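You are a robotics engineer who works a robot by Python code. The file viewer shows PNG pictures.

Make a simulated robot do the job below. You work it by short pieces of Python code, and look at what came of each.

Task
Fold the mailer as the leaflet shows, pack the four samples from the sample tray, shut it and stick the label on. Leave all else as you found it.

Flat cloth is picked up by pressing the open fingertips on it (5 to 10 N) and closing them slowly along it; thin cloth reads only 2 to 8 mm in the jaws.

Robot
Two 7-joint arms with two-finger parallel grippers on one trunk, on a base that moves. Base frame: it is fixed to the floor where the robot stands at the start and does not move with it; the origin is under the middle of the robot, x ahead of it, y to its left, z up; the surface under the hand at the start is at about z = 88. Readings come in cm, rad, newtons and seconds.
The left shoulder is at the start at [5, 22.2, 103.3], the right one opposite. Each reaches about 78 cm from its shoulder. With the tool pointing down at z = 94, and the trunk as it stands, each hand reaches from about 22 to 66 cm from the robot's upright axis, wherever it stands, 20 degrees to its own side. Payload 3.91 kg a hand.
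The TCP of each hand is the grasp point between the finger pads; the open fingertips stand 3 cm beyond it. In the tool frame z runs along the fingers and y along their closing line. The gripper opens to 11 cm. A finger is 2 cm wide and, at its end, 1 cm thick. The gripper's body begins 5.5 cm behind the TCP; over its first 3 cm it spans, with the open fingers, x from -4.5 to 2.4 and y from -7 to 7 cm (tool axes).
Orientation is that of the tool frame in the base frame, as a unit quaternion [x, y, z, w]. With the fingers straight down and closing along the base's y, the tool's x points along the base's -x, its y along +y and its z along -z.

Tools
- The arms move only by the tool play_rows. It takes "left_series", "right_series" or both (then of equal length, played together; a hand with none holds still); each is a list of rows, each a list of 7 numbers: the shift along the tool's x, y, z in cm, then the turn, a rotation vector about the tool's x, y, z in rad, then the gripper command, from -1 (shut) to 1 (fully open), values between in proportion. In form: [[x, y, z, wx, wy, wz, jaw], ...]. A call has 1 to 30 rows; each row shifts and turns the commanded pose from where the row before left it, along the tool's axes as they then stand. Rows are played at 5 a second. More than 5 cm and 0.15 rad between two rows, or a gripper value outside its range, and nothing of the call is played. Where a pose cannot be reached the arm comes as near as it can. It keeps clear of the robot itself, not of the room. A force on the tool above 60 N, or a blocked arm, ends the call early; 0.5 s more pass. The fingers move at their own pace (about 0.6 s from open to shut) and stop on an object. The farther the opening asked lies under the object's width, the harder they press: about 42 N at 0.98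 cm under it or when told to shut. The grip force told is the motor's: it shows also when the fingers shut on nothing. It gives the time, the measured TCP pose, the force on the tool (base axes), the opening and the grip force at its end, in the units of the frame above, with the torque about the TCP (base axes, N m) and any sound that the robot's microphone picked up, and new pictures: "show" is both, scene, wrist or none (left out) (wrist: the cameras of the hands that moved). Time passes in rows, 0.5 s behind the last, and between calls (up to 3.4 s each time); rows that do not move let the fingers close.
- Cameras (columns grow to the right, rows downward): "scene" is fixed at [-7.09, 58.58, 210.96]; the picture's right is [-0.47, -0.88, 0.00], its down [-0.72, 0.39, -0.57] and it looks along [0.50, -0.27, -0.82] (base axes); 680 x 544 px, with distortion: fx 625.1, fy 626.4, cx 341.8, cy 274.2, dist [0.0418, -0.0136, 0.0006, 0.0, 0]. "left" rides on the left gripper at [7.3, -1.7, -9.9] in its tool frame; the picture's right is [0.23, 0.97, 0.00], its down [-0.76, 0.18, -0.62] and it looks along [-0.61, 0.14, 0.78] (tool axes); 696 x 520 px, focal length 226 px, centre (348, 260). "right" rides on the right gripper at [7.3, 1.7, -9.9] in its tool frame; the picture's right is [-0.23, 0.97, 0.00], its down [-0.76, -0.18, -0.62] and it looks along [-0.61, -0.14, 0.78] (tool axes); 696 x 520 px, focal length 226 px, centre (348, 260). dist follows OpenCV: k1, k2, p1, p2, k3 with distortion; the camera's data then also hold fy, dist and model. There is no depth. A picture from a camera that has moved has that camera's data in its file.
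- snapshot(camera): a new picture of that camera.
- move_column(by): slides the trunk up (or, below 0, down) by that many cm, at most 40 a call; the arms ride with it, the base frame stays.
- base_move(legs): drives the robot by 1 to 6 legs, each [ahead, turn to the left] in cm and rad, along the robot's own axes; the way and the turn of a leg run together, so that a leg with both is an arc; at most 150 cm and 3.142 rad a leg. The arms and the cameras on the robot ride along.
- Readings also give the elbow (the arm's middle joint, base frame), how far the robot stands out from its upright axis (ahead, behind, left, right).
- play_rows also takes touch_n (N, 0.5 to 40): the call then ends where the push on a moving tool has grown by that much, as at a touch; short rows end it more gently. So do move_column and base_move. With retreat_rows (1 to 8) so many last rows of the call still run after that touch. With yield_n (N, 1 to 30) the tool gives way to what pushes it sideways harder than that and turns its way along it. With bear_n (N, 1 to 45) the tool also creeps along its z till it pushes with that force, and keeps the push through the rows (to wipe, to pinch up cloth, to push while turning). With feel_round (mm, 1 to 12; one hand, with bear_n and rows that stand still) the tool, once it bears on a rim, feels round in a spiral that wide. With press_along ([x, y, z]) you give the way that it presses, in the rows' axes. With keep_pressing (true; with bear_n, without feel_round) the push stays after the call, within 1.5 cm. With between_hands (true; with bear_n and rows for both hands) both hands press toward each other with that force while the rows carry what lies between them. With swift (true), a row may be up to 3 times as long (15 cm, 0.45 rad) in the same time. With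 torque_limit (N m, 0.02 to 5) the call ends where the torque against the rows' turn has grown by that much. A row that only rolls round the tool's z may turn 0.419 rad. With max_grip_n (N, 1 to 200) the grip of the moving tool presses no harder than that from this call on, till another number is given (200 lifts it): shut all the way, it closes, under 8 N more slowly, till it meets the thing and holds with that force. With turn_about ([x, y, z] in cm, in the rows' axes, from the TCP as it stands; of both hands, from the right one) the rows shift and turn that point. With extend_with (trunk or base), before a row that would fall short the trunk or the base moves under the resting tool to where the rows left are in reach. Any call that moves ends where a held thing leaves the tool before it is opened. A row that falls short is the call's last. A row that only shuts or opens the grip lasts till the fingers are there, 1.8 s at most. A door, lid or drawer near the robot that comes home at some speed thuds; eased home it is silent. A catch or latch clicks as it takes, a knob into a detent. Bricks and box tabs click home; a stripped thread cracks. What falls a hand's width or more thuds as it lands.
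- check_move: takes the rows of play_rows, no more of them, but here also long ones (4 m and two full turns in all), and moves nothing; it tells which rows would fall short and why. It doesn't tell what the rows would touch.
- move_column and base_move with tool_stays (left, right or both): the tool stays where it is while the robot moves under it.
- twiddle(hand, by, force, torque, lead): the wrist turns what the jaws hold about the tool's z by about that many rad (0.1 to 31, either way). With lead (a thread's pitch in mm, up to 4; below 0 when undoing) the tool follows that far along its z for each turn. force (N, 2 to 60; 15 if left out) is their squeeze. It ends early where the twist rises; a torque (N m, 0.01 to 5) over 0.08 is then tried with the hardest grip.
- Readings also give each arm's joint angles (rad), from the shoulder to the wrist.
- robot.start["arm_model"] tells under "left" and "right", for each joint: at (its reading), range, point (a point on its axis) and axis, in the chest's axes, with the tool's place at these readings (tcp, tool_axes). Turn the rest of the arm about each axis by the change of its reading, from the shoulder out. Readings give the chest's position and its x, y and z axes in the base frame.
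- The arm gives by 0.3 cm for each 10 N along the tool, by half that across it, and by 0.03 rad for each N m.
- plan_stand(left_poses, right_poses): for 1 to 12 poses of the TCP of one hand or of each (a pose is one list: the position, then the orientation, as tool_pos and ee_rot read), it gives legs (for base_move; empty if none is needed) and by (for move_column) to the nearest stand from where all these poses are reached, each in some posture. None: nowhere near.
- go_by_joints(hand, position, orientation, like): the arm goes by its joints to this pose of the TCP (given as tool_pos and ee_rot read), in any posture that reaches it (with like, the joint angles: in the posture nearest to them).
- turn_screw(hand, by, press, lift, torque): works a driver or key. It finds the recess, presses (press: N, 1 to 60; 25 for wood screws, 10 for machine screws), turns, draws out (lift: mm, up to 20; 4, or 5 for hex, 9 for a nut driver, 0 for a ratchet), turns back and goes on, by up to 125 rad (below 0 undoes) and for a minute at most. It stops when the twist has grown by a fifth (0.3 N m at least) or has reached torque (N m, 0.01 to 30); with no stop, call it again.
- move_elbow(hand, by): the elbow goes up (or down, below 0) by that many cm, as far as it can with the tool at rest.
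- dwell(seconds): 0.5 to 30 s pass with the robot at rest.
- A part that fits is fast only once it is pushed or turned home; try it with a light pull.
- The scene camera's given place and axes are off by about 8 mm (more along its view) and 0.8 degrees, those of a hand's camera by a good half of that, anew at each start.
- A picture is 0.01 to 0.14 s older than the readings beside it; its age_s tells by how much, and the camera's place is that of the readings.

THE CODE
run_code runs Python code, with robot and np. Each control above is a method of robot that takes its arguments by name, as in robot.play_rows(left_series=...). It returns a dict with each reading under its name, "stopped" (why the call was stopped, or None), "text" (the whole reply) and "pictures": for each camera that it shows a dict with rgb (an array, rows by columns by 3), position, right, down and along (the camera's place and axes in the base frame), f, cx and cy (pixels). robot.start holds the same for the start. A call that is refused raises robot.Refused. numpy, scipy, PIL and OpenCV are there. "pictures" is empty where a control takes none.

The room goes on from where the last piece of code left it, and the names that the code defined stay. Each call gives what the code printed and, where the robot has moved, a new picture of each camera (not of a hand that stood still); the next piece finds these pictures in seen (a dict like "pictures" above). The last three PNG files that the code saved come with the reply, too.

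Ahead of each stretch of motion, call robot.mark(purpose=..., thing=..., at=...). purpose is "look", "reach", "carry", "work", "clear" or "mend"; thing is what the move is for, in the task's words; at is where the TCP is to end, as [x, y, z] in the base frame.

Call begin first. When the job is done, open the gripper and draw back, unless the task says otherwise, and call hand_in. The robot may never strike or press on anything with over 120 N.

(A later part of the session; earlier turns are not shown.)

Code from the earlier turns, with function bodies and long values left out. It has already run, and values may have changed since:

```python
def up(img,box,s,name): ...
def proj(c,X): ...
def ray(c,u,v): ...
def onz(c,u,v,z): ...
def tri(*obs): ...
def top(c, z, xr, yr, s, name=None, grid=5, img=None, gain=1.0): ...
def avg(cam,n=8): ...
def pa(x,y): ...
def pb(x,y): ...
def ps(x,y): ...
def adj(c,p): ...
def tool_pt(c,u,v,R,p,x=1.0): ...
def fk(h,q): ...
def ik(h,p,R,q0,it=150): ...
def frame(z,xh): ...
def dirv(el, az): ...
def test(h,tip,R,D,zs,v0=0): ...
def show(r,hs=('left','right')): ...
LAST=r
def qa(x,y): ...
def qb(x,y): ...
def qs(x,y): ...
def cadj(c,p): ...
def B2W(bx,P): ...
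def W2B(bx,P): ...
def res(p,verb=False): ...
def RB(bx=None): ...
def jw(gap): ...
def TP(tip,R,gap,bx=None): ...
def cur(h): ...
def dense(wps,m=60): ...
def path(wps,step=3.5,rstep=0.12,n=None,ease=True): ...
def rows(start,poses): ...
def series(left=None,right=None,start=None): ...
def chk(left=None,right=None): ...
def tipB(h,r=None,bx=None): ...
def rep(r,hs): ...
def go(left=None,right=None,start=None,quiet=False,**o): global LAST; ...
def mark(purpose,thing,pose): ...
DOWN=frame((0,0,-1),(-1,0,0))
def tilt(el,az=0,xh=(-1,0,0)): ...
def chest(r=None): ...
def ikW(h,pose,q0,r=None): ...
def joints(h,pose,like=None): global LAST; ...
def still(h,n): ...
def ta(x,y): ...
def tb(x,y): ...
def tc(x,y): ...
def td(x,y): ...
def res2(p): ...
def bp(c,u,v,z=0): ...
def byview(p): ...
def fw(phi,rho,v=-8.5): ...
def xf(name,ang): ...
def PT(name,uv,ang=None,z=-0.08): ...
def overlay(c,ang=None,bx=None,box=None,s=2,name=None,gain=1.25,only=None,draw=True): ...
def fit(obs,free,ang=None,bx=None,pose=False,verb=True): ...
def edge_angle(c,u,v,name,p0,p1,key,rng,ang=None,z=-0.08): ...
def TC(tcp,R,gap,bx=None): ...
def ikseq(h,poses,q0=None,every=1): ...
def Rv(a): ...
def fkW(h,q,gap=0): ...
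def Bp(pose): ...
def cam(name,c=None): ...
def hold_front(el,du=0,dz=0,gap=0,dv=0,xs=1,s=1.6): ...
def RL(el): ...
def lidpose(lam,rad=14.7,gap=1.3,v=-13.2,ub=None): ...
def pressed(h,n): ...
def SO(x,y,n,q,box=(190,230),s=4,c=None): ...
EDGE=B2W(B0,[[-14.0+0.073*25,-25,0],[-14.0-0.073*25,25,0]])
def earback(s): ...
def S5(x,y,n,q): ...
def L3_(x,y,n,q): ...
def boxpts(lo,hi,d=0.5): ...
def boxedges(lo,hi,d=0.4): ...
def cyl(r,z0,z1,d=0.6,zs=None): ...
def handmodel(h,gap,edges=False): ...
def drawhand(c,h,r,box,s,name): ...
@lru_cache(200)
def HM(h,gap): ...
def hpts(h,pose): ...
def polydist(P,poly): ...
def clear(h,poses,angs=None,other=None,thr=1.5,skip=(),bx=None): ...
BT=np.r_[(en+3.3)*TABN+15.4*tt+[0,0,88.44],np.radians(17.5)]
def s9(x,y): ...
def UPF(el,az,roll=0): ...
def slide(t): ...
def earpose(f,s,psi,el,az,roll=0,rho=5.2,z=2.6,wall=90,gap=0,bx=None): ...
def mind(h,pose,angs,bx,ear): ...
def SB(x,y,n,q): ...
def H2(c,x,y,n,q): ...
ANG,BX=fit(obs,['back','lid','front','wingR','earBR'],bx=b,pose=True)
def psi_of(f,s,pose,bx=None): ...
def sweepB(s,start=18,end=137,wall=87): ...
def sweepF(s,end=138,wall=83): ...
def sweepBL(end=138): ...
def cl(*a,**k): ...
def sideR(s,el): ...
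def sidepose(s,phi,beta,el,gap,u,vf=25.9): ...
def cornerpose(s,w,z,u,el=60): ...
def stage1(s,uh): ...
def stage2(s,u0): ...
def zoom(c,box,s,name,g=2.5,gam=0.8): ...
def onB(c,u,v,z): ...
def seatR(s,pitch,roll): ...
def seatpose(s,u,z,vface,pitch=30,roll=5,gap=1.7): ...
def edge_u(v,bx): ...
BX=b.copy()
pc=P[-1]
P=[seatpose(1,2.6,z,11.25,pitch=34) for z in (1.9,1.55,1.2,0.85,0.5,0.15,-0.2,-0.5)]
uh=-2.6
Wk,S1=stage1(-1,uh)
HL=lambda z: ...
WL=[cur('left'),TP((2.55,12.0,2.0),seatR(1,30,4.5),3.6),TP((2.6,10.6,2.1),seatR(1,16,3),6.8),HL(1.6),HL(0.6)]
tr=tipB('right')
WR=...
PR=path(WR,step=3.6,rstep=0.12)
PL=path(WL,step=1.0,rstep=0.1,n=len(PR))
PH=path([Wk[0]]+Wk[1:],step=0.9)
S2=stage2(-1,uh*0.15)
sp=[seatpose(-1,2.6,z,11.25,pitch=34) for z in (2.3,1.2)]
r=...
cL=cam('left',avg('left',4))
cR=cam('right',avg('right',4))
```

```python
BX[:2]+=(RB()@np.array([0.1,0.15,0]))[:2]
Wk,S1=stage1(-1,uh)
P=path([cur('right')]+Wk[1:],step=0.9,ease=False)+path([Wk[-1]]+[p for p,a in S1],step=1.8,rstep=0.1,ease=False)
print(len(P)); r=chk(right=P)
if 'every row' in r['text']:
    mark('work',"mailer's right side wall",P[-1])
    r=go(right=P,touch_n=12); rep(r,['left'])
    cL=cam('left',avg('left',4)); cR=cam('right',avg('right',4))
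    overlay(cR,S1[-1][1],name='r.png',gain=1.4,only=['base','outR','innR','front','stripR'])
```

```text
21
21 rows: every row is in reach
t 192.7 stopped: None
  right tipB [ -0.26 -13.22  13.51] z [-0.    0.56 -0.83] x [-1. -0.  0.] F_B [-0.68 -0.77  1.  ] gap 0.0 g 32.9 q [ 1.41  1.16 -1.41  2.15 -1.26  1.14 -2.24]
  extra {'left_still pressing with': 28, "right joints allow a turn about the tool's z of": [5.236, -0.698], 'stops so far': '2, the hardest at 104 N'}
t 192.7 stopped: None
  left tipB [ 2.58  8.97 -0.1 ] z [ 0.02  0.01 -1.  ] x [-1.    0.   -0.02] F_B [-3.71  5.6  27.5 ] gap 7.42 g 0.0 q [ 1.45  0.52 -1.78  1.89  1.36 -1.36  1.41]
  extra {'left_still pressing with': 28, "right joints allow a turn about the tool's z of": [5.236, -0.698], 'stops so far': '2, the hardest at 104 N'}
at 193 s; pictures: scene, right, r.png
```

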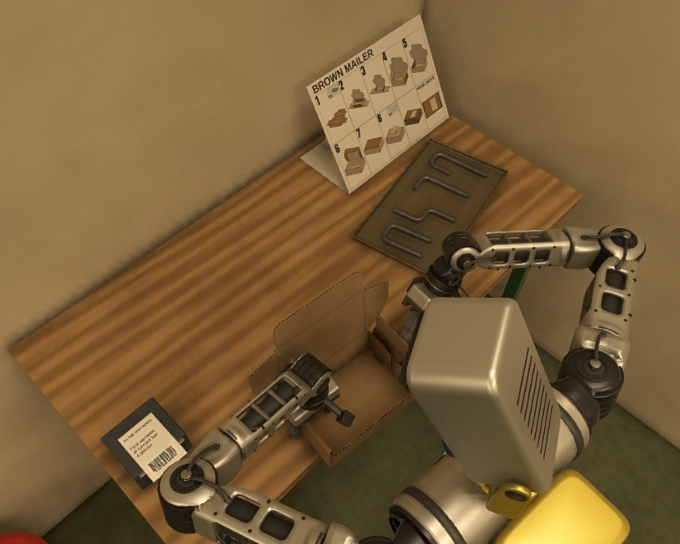

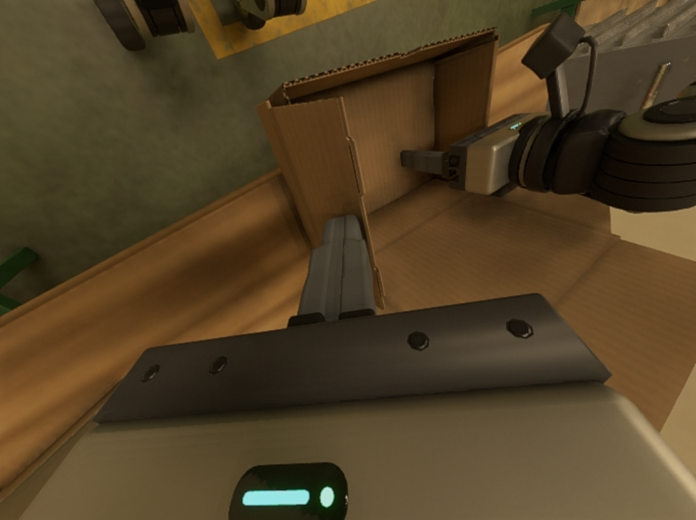

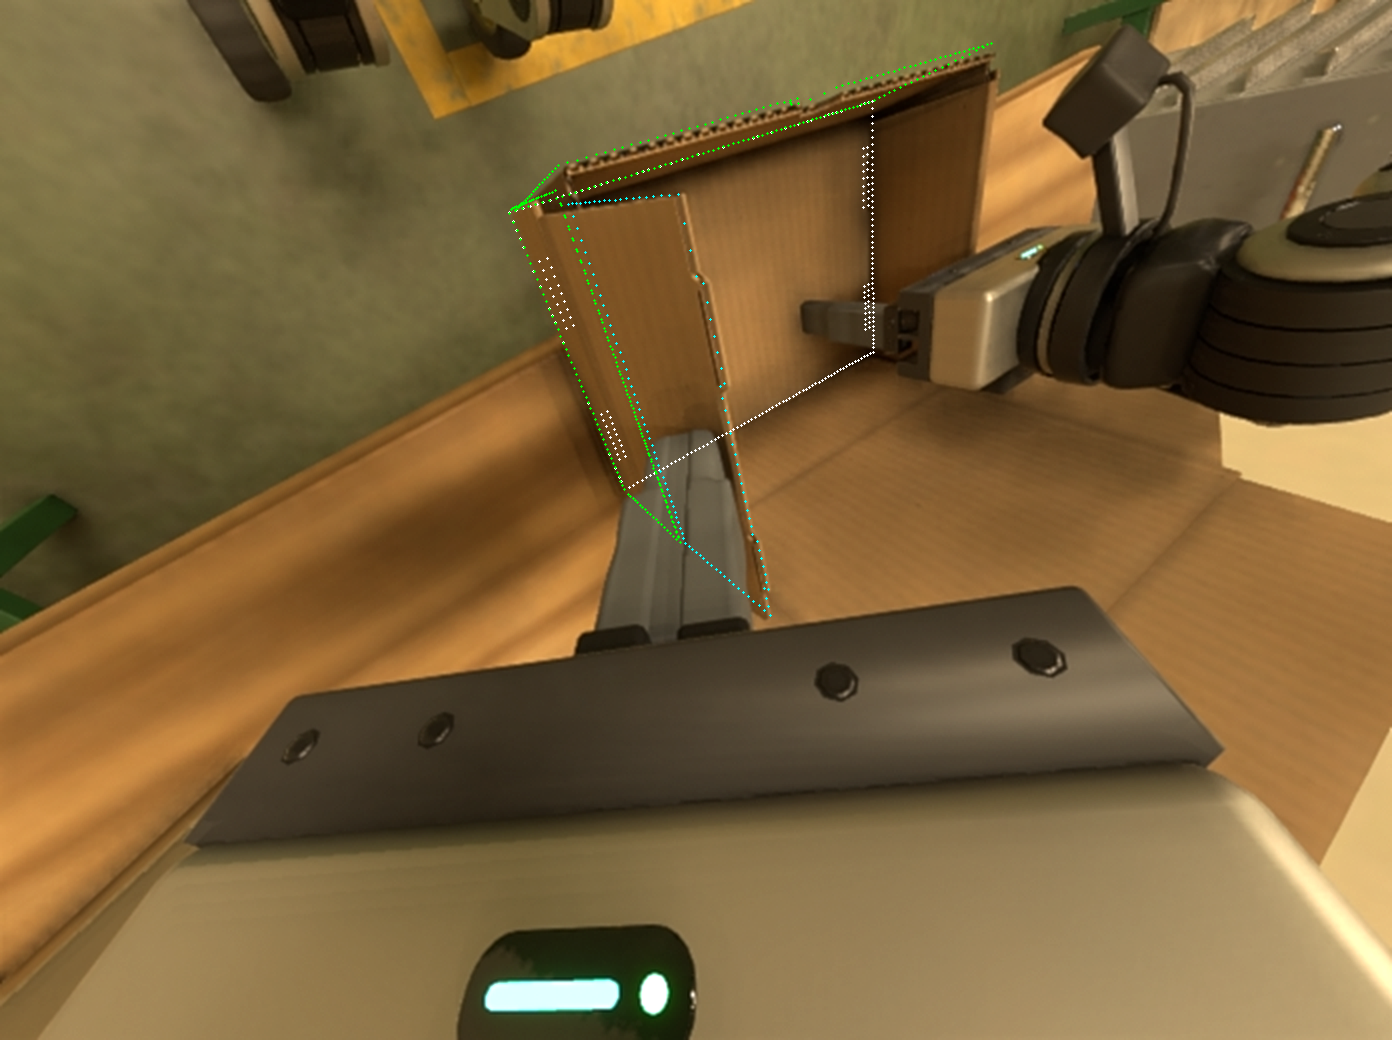

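```python
S2=stage2(-1,-0.3)
def late(face,z,pitch,roll,wo,u):
    back=(7.3-z)/np.cos(np.radians(pitch))*np.sin(np.radians(roll))
    return seatpose(-1,u,z,face,pitch=pitch,roll=roll,gap=wo+back-face)
W=[cur('right')]+[p for p,a in S2[:6]]+[late(7.35,3.3,9,2,12.45,0.7),late(9.2,2.7,21,4,12.35,1.6),late(11.25,2.3,34,5,12.4,2.6)]
for p in W[-5:]: print(np.round(Bp(p)[0],2),round((p[2]+1)*5.5,2))
P=path(W,step=1.2,rstep=0.1)
k=int(np.argmax([p[2] for p in P]))
J=[p[2] for p in P]; J=J[:k+1]+J[k:-1]; P=[(p[0],p[1],j) for p,j in zip(P,J)]+[P[-1]]
o=cl('right',P,dict(outR=90,stripR=80,innR=100),thr=1.5); print({k:v for k,v in o.items() if k[0] in('camera','rod','wrist','joint') or k[1] in('hand','front','back','lid','wingR')})
r=chk(right=P)
if 'every row' in r['text']:
    mark('work',"mailer's right inner panel",P[-1])
    r=go(right=P,touch_n=14); rep(r,['left'])
    cL=cam('left',avg('left',4)); cR=cam('right',avg('right',4))
    zoom(cR,(136,0,496,340),4,'r.png',1.8); zoom(cL,(0,120,100,270),8,'l.png',3)
```

```text
[-0.   -9.44  6.85] 8.13
[-0.   -9.33  4.79] 6.74
[ 0.7  -9.97  3.3 ] 5.24
[  1.6  -10.95   2.7 ] 3.49
[  2.6  -12.09   2.3 ] 1.68
{}
21 rows: every row is in reach
t 200.2 stopped: stopped in row 21 (right hand): the force on the tool changed by as much as was asked; the commanded pose now lies on the row's line, as far along as the tool got
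  right tipB [  2.22 -11.31   2.45] z [ 0.51 -0.04 -0.86] x [-0.86 -0.   -0.51] F_B [-1.15 -4.87 -0.1 ] gap 1.92 g 10.9 q [ 1.48  0.65 -1.93  2.31 -2.43  1.47 -1.32]
  extra {'left_still pressing with': 28, "right joints allow a turn about the tool's z of": [4.887, -2.269], 'stops so far': '2, the hardest at 104 N', 'stopped in row 21 (right hand)': "the force on the tool changed by as much as was asked; the commanded pose now lies on the row's line, as far along as the tool got"}
t 200.2 stopped: stopped in row 21 (right hand): the force on the tool changed by as much as was asked; the commanded pose now lies on the row's line, as far along as the tool got
  left tipB [ 2.63  8.79 -0.15] z [ 0.02  0.01 -1.  ] x [-1.    0.   -0.02] F_B [-2.57  5.16 30.2 ] gap 7.42 g 0.0 q [ 1.45  0.52 -1.78  1.89  1.36 -1.36  1.41]
  extra {'left_still pressing with': 28, "right joints allow a turn about the tool's z of": [4.887, -2.269], 'stops so far': '2, the hardest at 104 N', 'stopped in row 21 (right hand)': "the force on the tool changed by as much as was asked; the commanded pose now lies on the row's line, as far along as the tool got"}
at 200 s; pictures: scene, right, r.png, l.png
```

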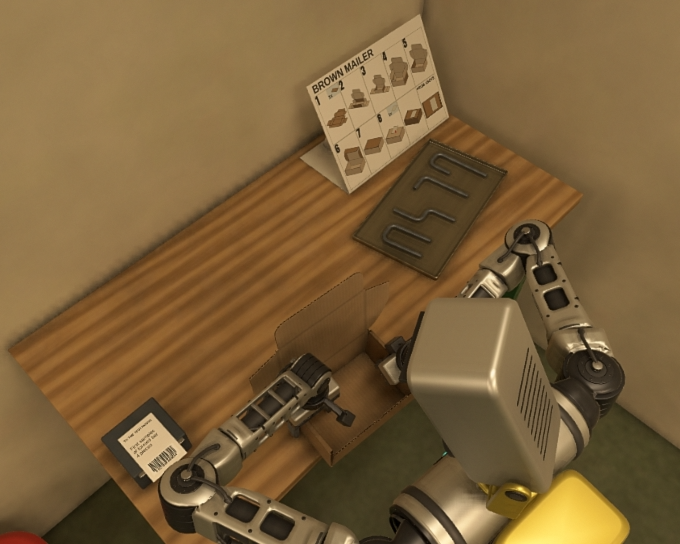

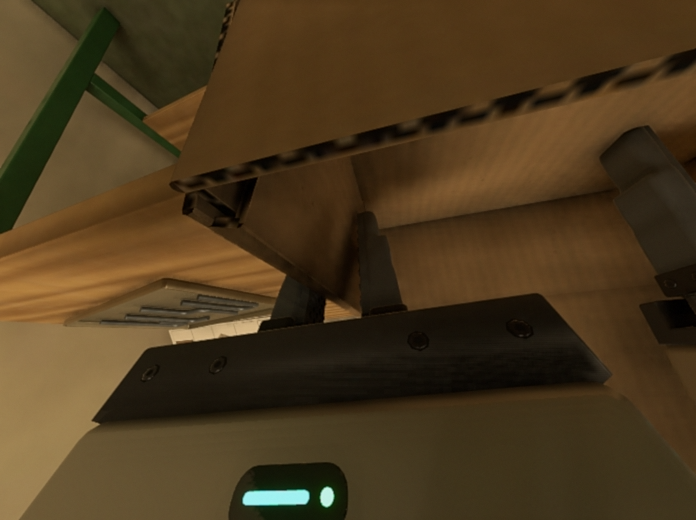

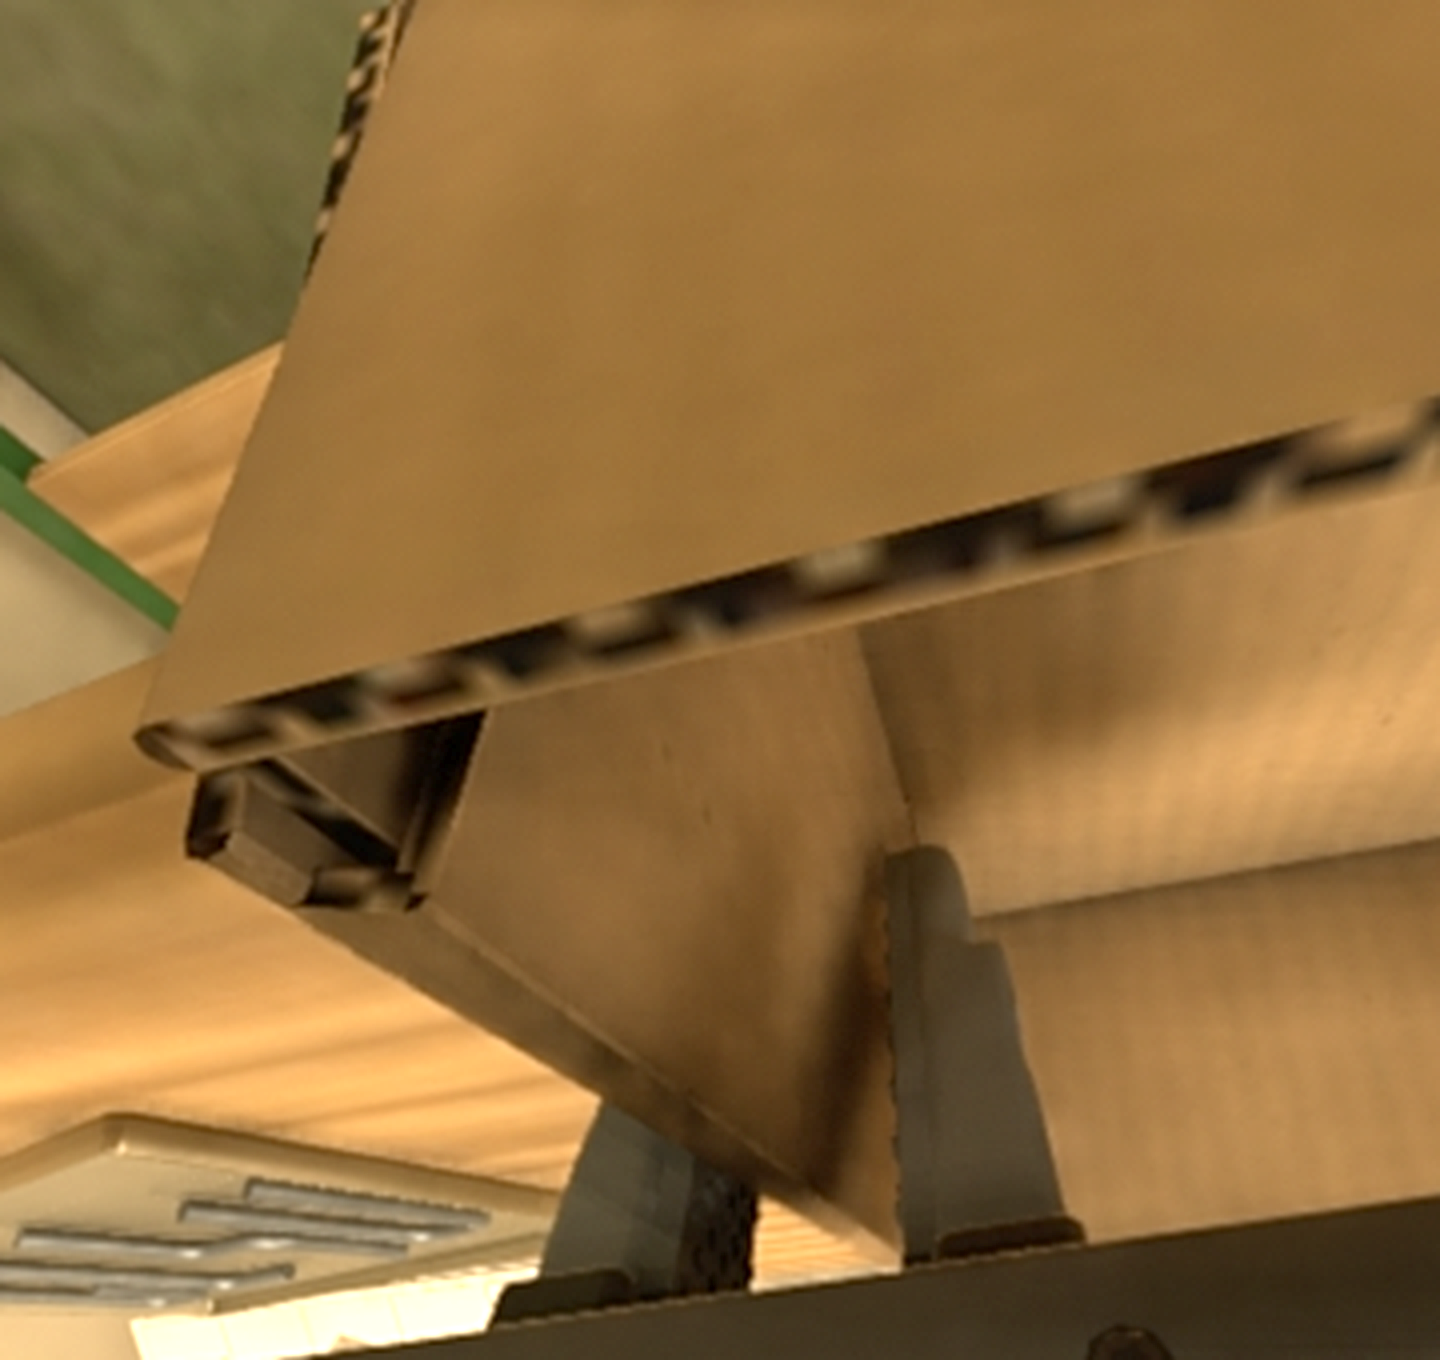

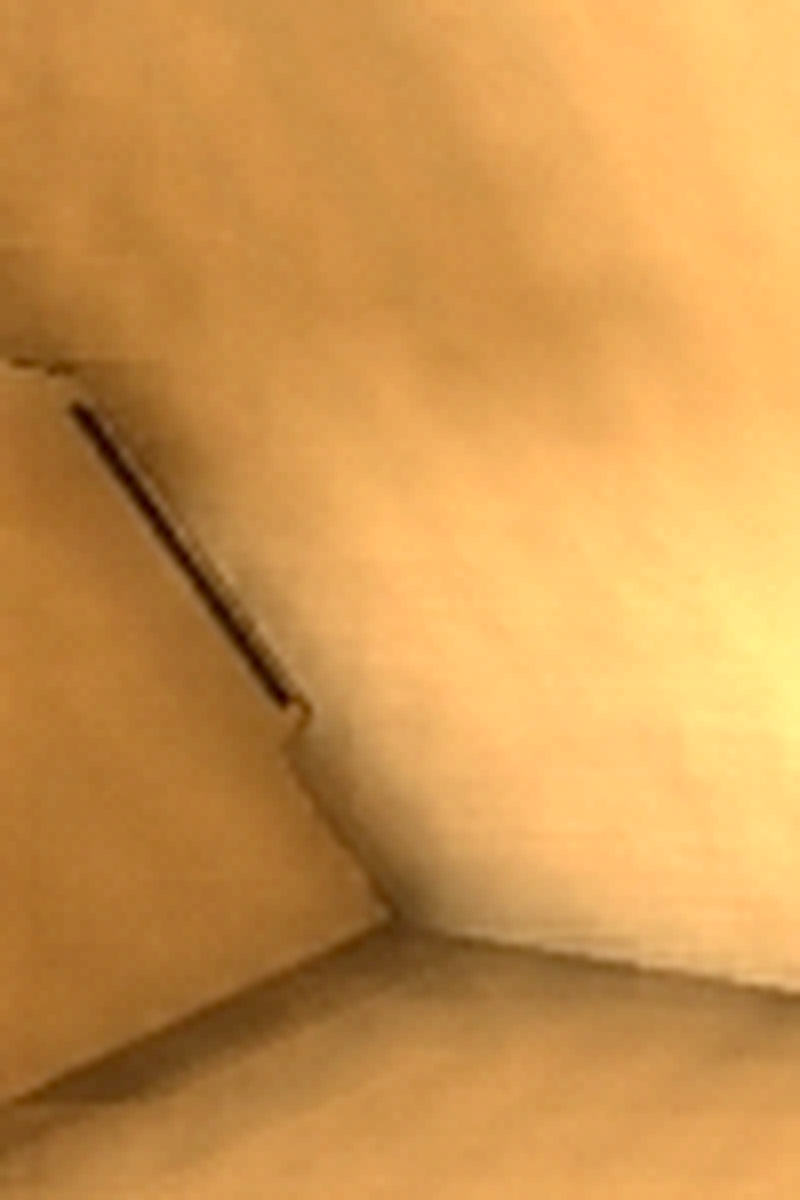

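```python
P=[seatpose(-1,2.45,2.4,10.95,pitch=32.5,roll=4,gap=1.9),seatpose(-1,2.6,2.3,11.35,pitch=34,gap=1.8),seatpose(-1,2.6,2.15,11.5,pitch=34,gap=1.8)]+[seatpose(-1,2.6,z,11.5,pitch=34,gap=1.8) for z in (1.85,1.5,1.15,0.8,0.45,0.1,-0.2,-0.5)]
mark('work',"mailer's right wall",P[-1])
r=go(right=P,touch_n=36); rep(r,['left'])
cL=cam('left',avg('left',4)); cR=cam('right',avg('right',4))
zoom(cR,(136,0,496,340),4,'r.png',1.8); zoom(cL,(0,120,100,270),8,'l.png',3)
```

```text
t 203.1 stopped: stopped in row 11 (right hand): the force on the tool changed by as much as was asked; the commanded pose now lies on the row's line, as far along as the tool got
  right tipB [  2.61 -12.15   1.37] z [ 0.54 -0.09 -0.84] x [-0.84 -0.   -0.54] F_B [-0.18  3.93  8.4 ] gap 1.82 g 1.7 q [ 1.45  0.63 -1.97  2.29 -2.5   1.51 -1.29]
  extra {'left_still pressing with': 28, "right joints allow a turn about the tool's z of": [4.712, -2.269], 'stops so far': '2, the hardest at 104 N', 'stopped in row 11 (right hand)': "the force on the tool changed by as much as was asked; the commanded pose now lies on the row's line, as far along as the tool got"}
t 203.1 stopped: stopped in row 11 (right hand): the force on the tool changed by as much as was asked; the commanded pose now lies on the row's line, as far along as the tool got
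  left tipB [ 2.63  8.81 -0.16] z [ 0.02  0.01 -1.  ] x [-1.    0.   -0.02] F_B [-1.88  3.17 28.5 ] gap 7.43 g 0.1 q [ 1.45  0.52 -1.78  1.89  1.36 -1.36  1.41]
  extra {'left_still pressing with': 28, "right joints allow a turn about the tool's z of": [4.712, -2.269], 'stops so far': '2, the hardest at 104 N', 'stopped in row 11 (right hand)': "the force on the tool changed by as much as was asked; the commanded pose now lies on the row's line, as far along as the tool got"}
at 203 s; pictures: scene, right, r.png, l.png
```

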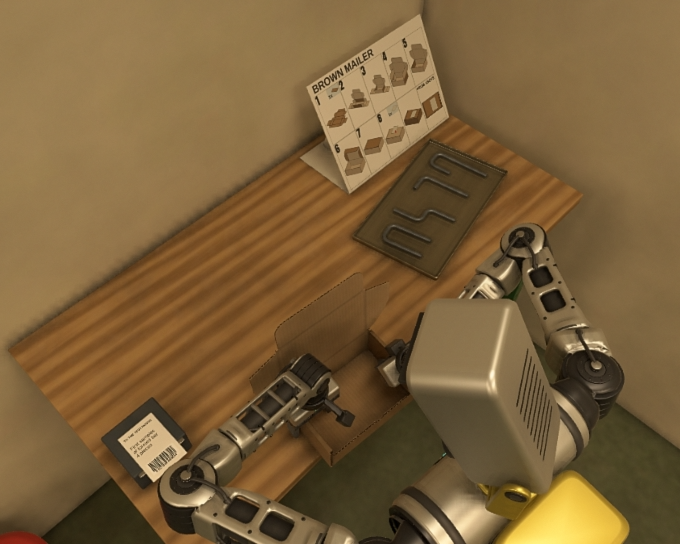

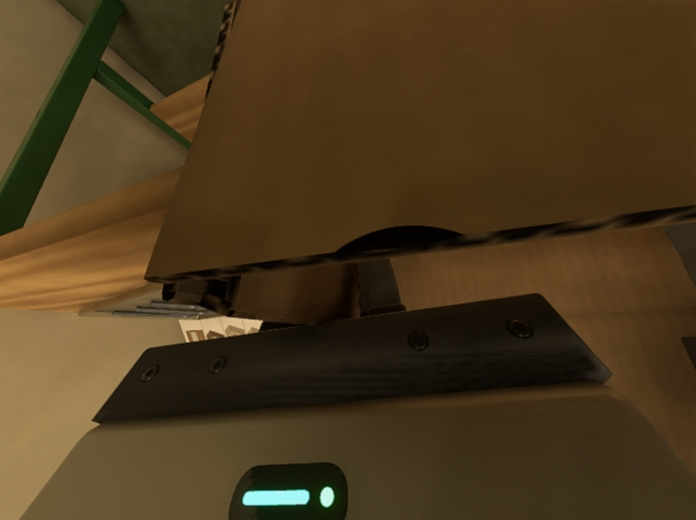

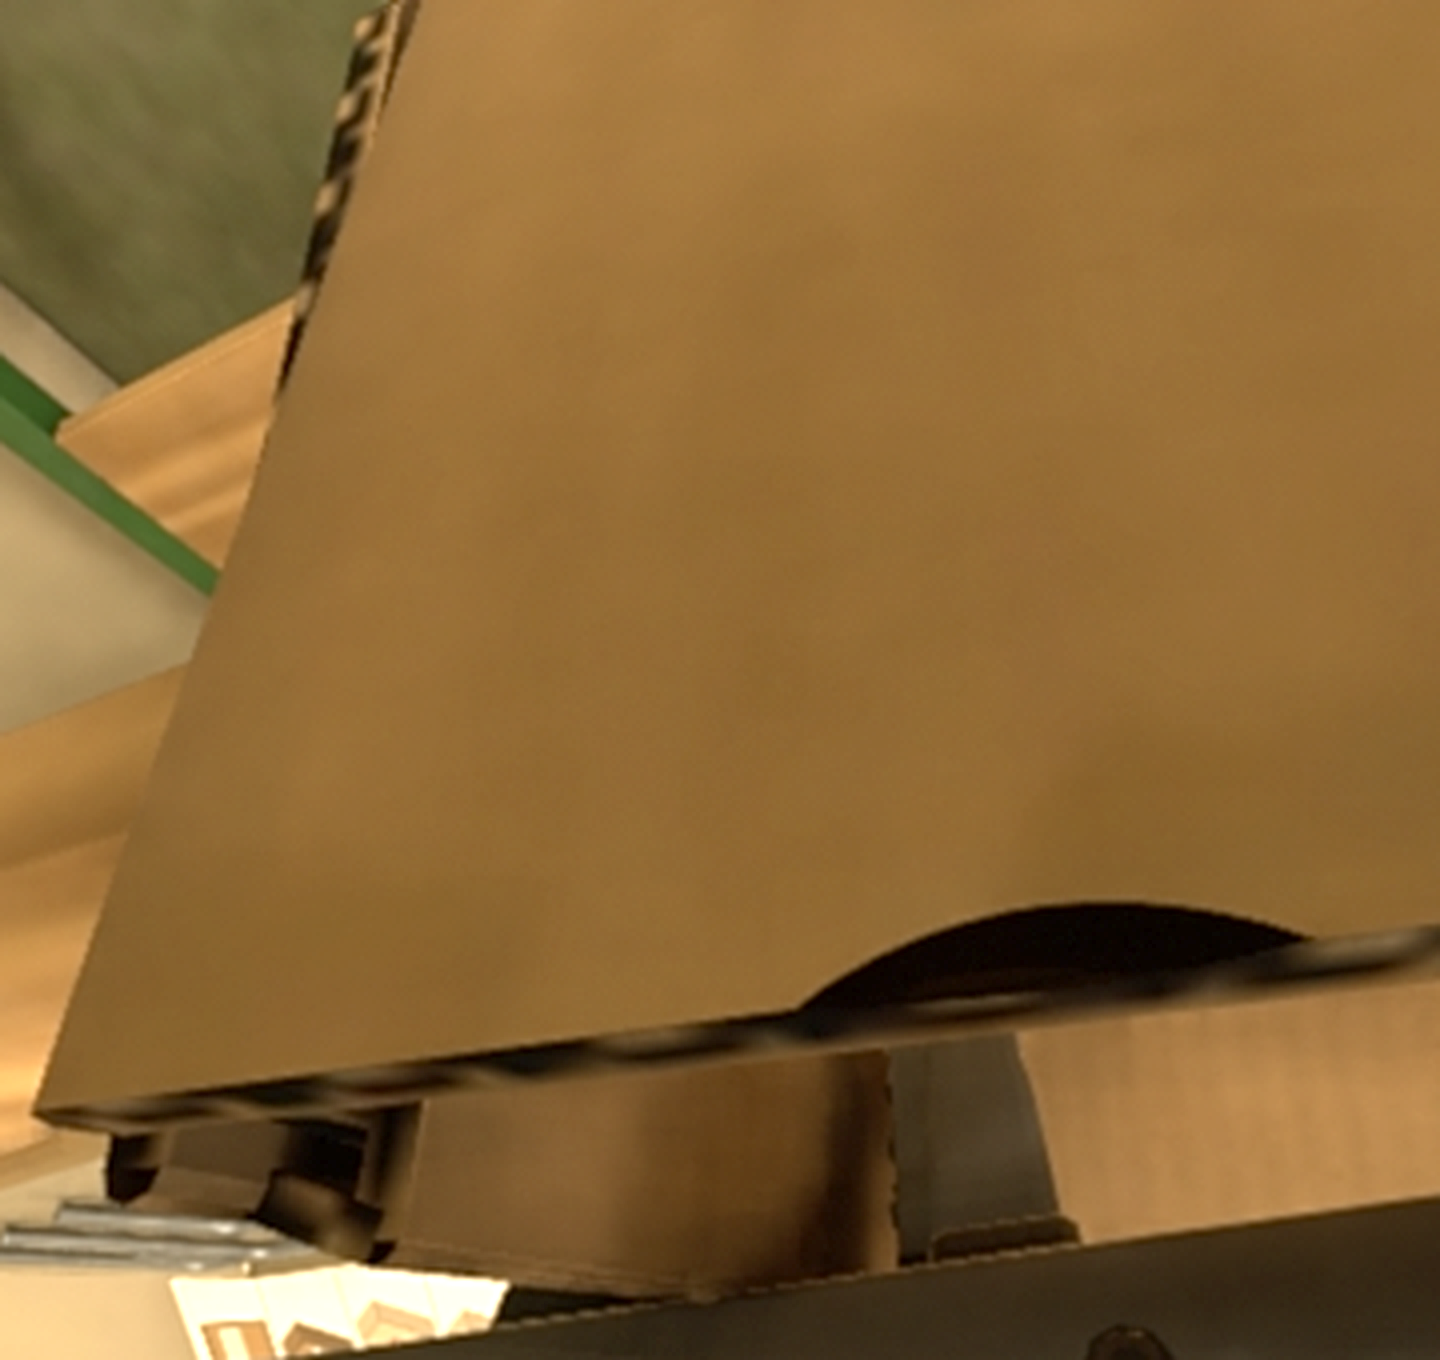

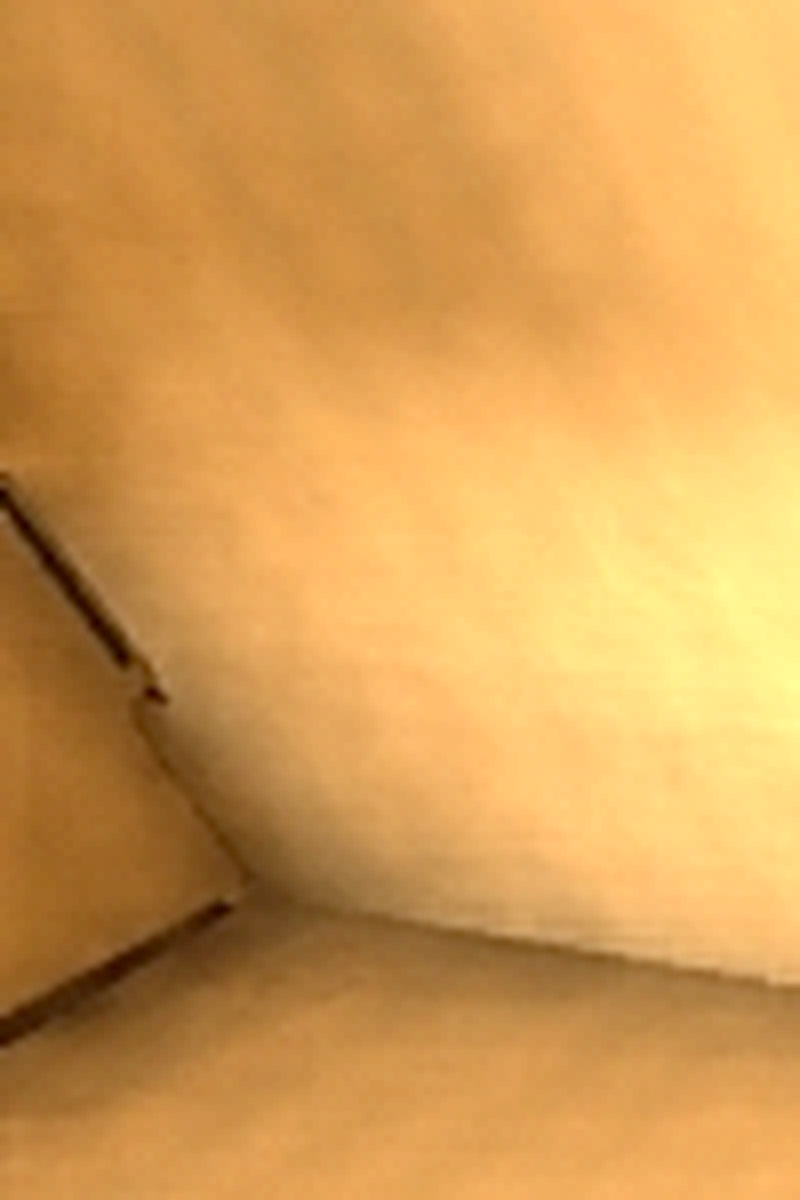

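```python
cL=cam('left',avg('left',10)); cR=cam('right',avg('right',6))
zoom(cL,(0,165,60,250),14,'l.png',3)
print('camL',W2B(BX,np.array(cL['position'])),'camR',W2B(BX,np.array(cR['position'])))
for n,(u,v) in dict(slot=(168,700),root=(135,712),back=(248,878),stripe=(127,662),crease=(800,985),crease0=(300,905)).items(): print(n,onB(cL,u/8-0.5,120+v/8-0.5,0))
clear('right',[cur('right')],dict(outR=90,stripR=60,innR=120),thr=2)
overlay(cR,dict(ANG,outR=90,stripR=60,innR=120),name='r.png',gain=1.7,only=['base','outR','innR','front','stripR'])
print(r['right_ft_torque'])
```

```text
camL [-5.14  7.22 12.94] camR [-9.96 -8.83  7.87]
slot [  5.84 -11.21   0.  ]
root [  6.02 -11.53   0.  ]
back [  7.61 -11.65   0.  ]
stripe [  5.53 -11.31   0.  ]
crease [ 7.79 -7.64  0.  ]
crease0 [  7.82 -11.4    0.  ]
right clearance (cm,row): {'finger-innR': (-0.1, 0), 'body-outR': (-0.1, 0), 'body-stripR': (-0.1, 0), 'body-earFR': (-0.0, 0), 'body-innR': (0.1, 0), 'finger-earBR': (0.4, 0), 'finger-outR': (0.5, 0), 'finger-stripR': (0.5, 0), 'finger-base': (0.6, 0), 'finger-earFR': (0.6, 0), 'finger-table': (0.9, 0), 'knuckle-outR': (1.0, 0), 'knuckle-stripR': (1.0, 0), 'knuckle-innR': (1.0, 0), 'knuckle-earFR': (1.3, 0), 'camera-front': (1.4, 0)}
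[0.02, 0.61, 0.02]
at 203 s; pictures: l.png, r.png
```

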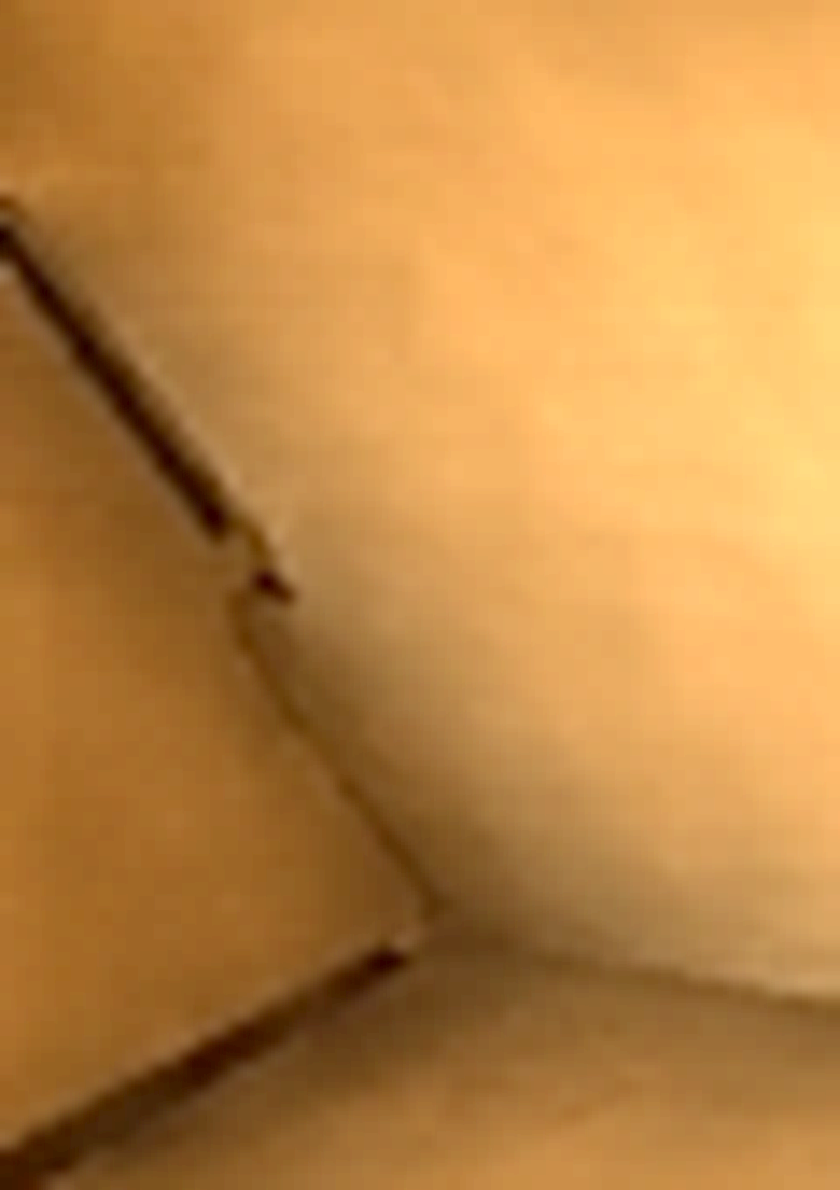

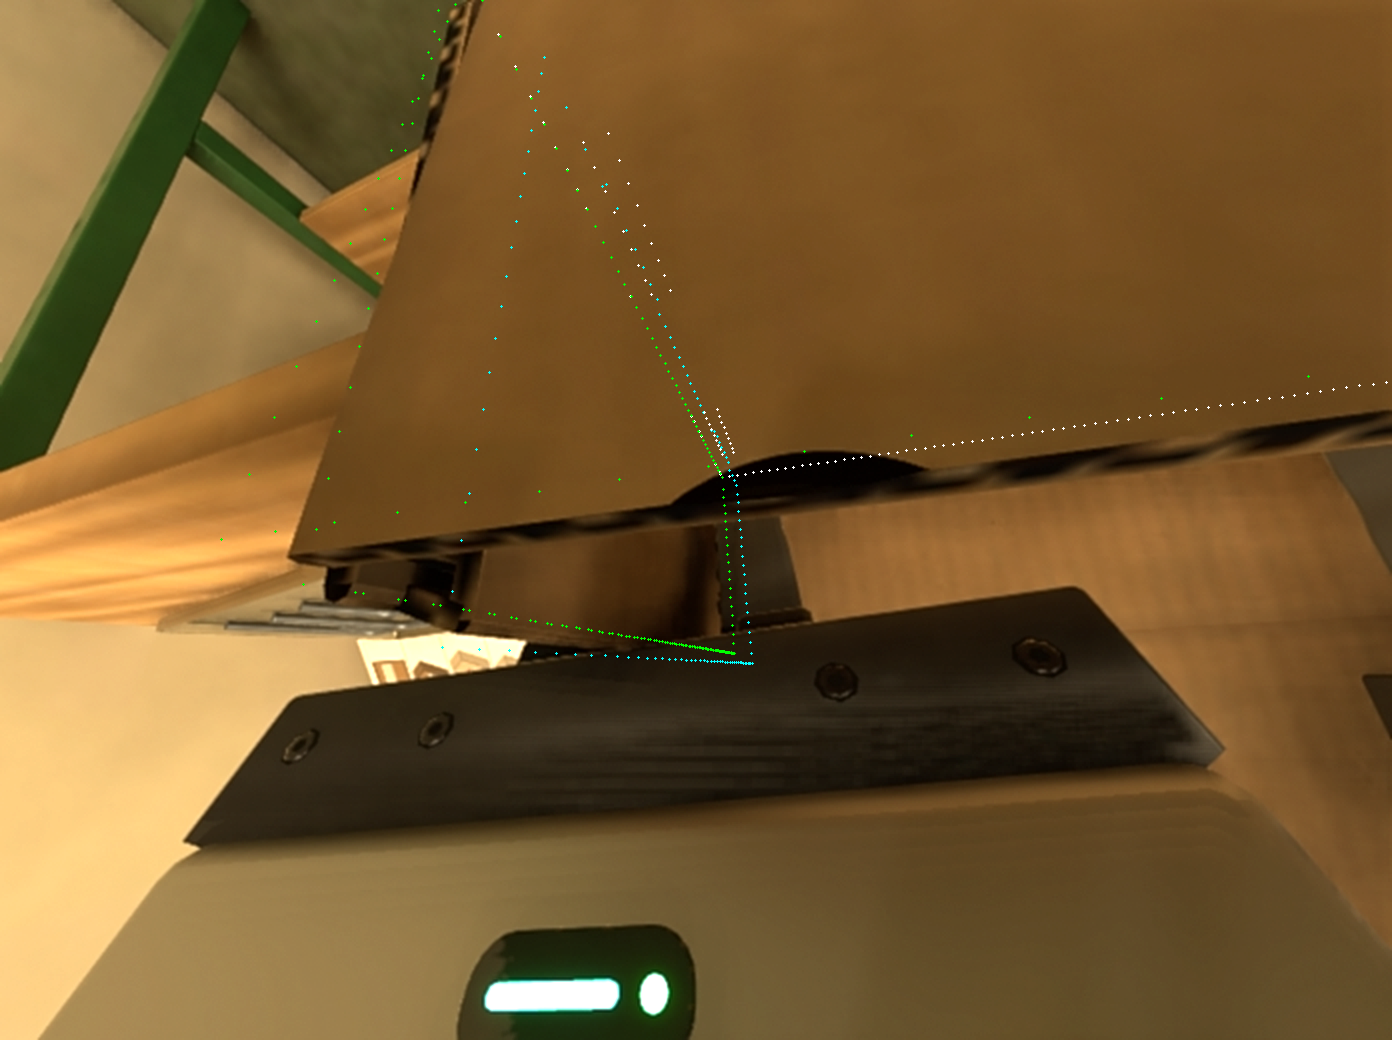

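```python
P=[seatpose(-1,2.5,1.7,11.5,pitch=33.5,gap=1.8),seatpose(-1,2.45,1.75,11.8,pitch=34,gap=1.8)]+[seatpose(-1,2.45,z,11.8,pitch=34,gap=1.8) for z in (1.4,1.05,0.7,0.35,0.0,-0.3,-0.6,-0.85)]
r=go(right=P,touch_n=38); rep(r,['left'])
cL=cam('left',avg('left',6)); cR=cam('right',avg('right',4))
zoom(cR,(100,160,400,360),4,'r.png',2.5); zoom(cL,(0,165,60,250),14,'l.png',3)
```

```text
t 205.4 stopped: stopped in row 9 (right hand): the force on the tool changed by as much as was asked; the commanded pose now lies on the row's line, as far along as the tool got
  right tipB [  2.52 -12.28   1.33] z [ 0.54 -0.09 -0.83] x [-0.84  0.01 -0.55] F_B [2.29 2.07 6.7 ] gap 1.84 g 0.3 q [ 1.45  0.64 -1.97  2.3  -2.52  1.51 -1.28]
  extra {'left_still pressing with': 28, "right joints allow a turn about the tool's z of": [4.712, -2.269], 'heard': 'click, click', 'stops so far': '2, the hardest at 104 N', 'stopped in row 9 (right hand)': "the force on the tool changed by as much as was asked; the commanded pose now lies on the row's line, as far along as the tool got"}
t 205.4 stopped: stopped in row 9 (right hand): the force on the tool changed by as much as was asked; the commanded pose now lies on the row's line, as far along as the tool got
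  left tipB [ 2.52  8.72 -0.19] z [ 0.02  0.01 -1.  ] x [-1.   -0.   -0.02] F_B [-1.54  0.94 27.4 ] gap 7.48 g 0.2 q [ 1.45  0.52 -1.78  1.89  1.36 -1.36  1.41]
  extra {'left_still pressing with': 28, "right joints allow a turn about the tool's z of": [4.712, -2.269], 'heard': 'click, click', 'stops so far': '2, the hardest at 104 N', 'stopped in row 9 (right hand)': "the force on the tool changed by as much as was asked; the commanded pose now lies on the row's line, as far along as the tool got"}
at 205 s; pictures: scene, r.png, l.png
```

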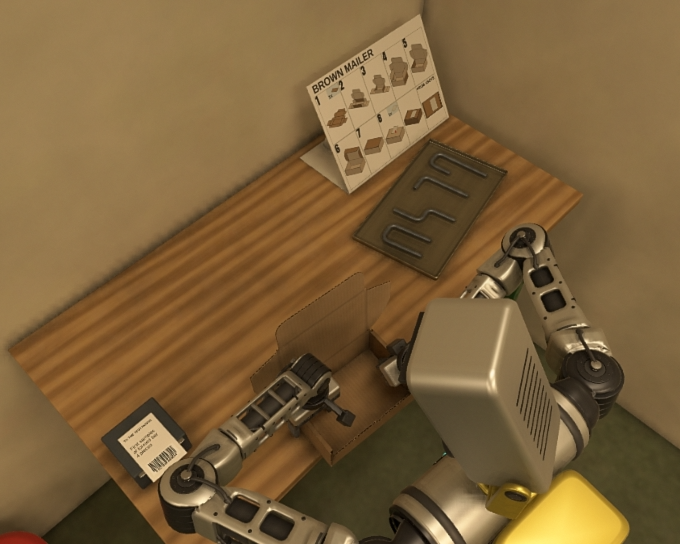

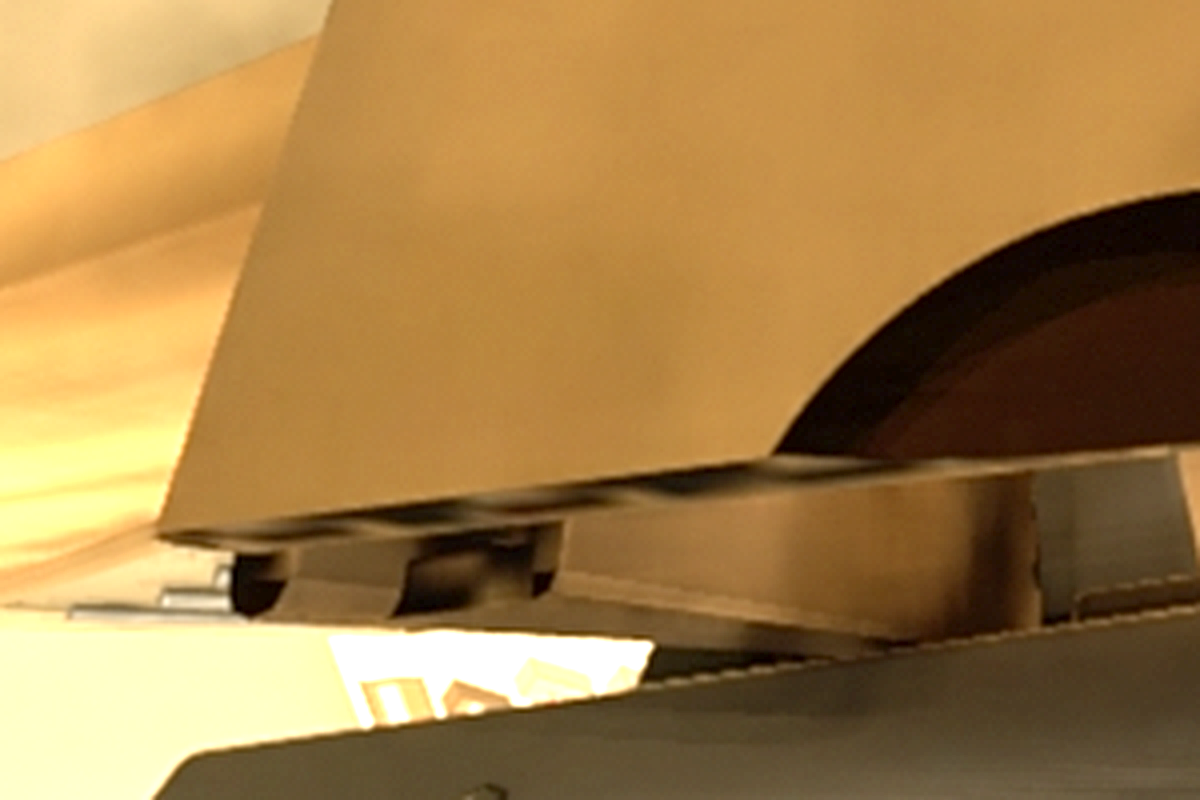

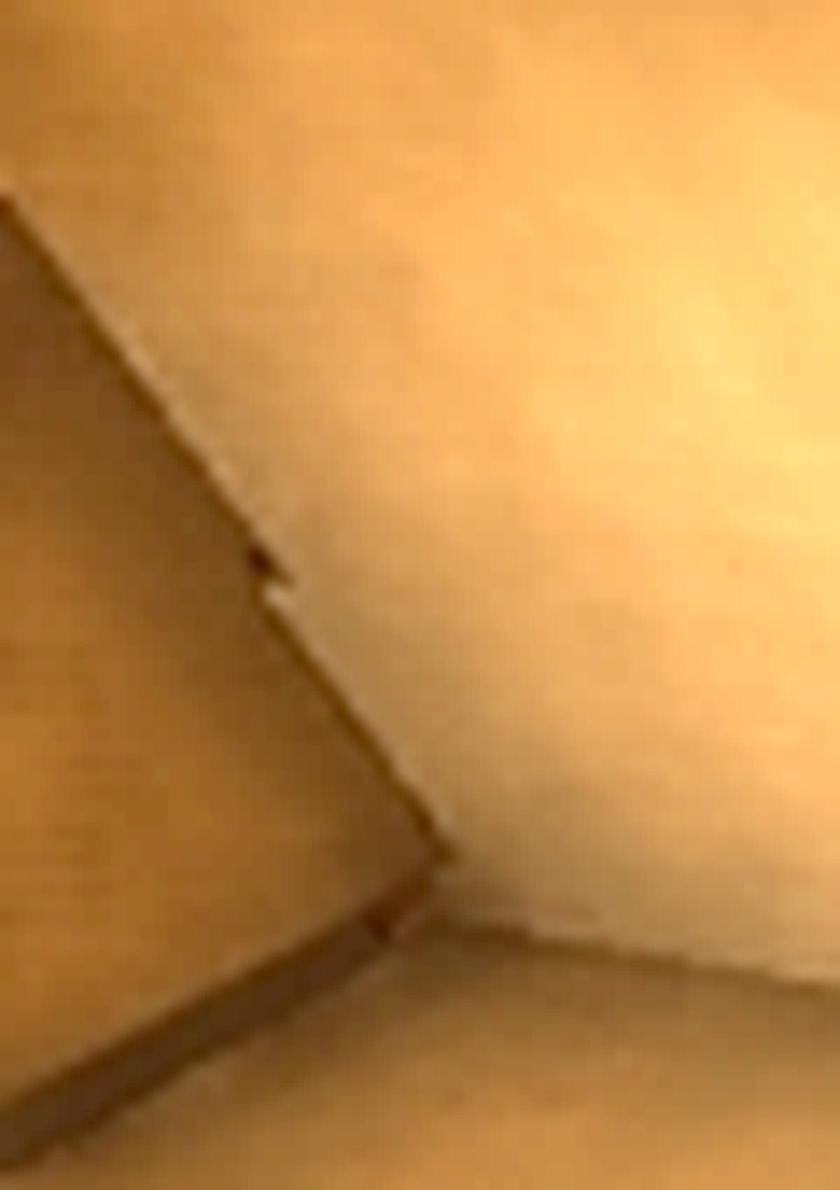

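```python
ANG.update(outR=90,stripR=90,innR=90,front=85)
BX[:2]+=(RB()@np.array([-0.05,-0.3,0]))[:2]
cs=cam('scene',avg('scene',12))
zoom(cs,(345,125,520,290),8,'s.png',2.0,0.9)
print(BT,EDGE,W2B(BT,np.r_[EDGE[0][:2],88.2]))
print('box',W2B(BT,BX[:3]),np.degrees(BX[3]-BT[3]),'robot',W2B(BT,np.array([1.75,23.85,88.2])),np.degrees(0.199-BT[3]))
for n,(u,v) in dict(tBL=(9,347),tBR=(452,116),tFR=(583,195)).items(): print(n,W2B(BT,onz(cs,u,v,88.2)))
for n,(u,v) in dict(leafL=(350,193),leafR=(449,118),leafB=(300,158)).items(): print(n,W2B(BT,onz(cs,u,v,88.2)))
```

```text
[38.48 28.28 88.44  0.31] [[41.74  6.96 88.44]
 [26.65 54.76 88.44]] [ -3.3  -21.32  -0.24]
box [-0.94  2.39  0.  ] -5.36974741643872 robot [-36.36   6.82  -0.24] -6.098139876896616
tBL [62.73 45.77 -0.24]
tBR [ 40.48 -83.17  -0.24]
tFR [ -3.69 -83.16  -0.24]
leafL [ 40.88 -40.21  -0.24]
leafR [ 40.56 -81.87  -0.24]
leafB [ 59.74 -39.82  -0.24]
at 205 s; pictures: s.png
```

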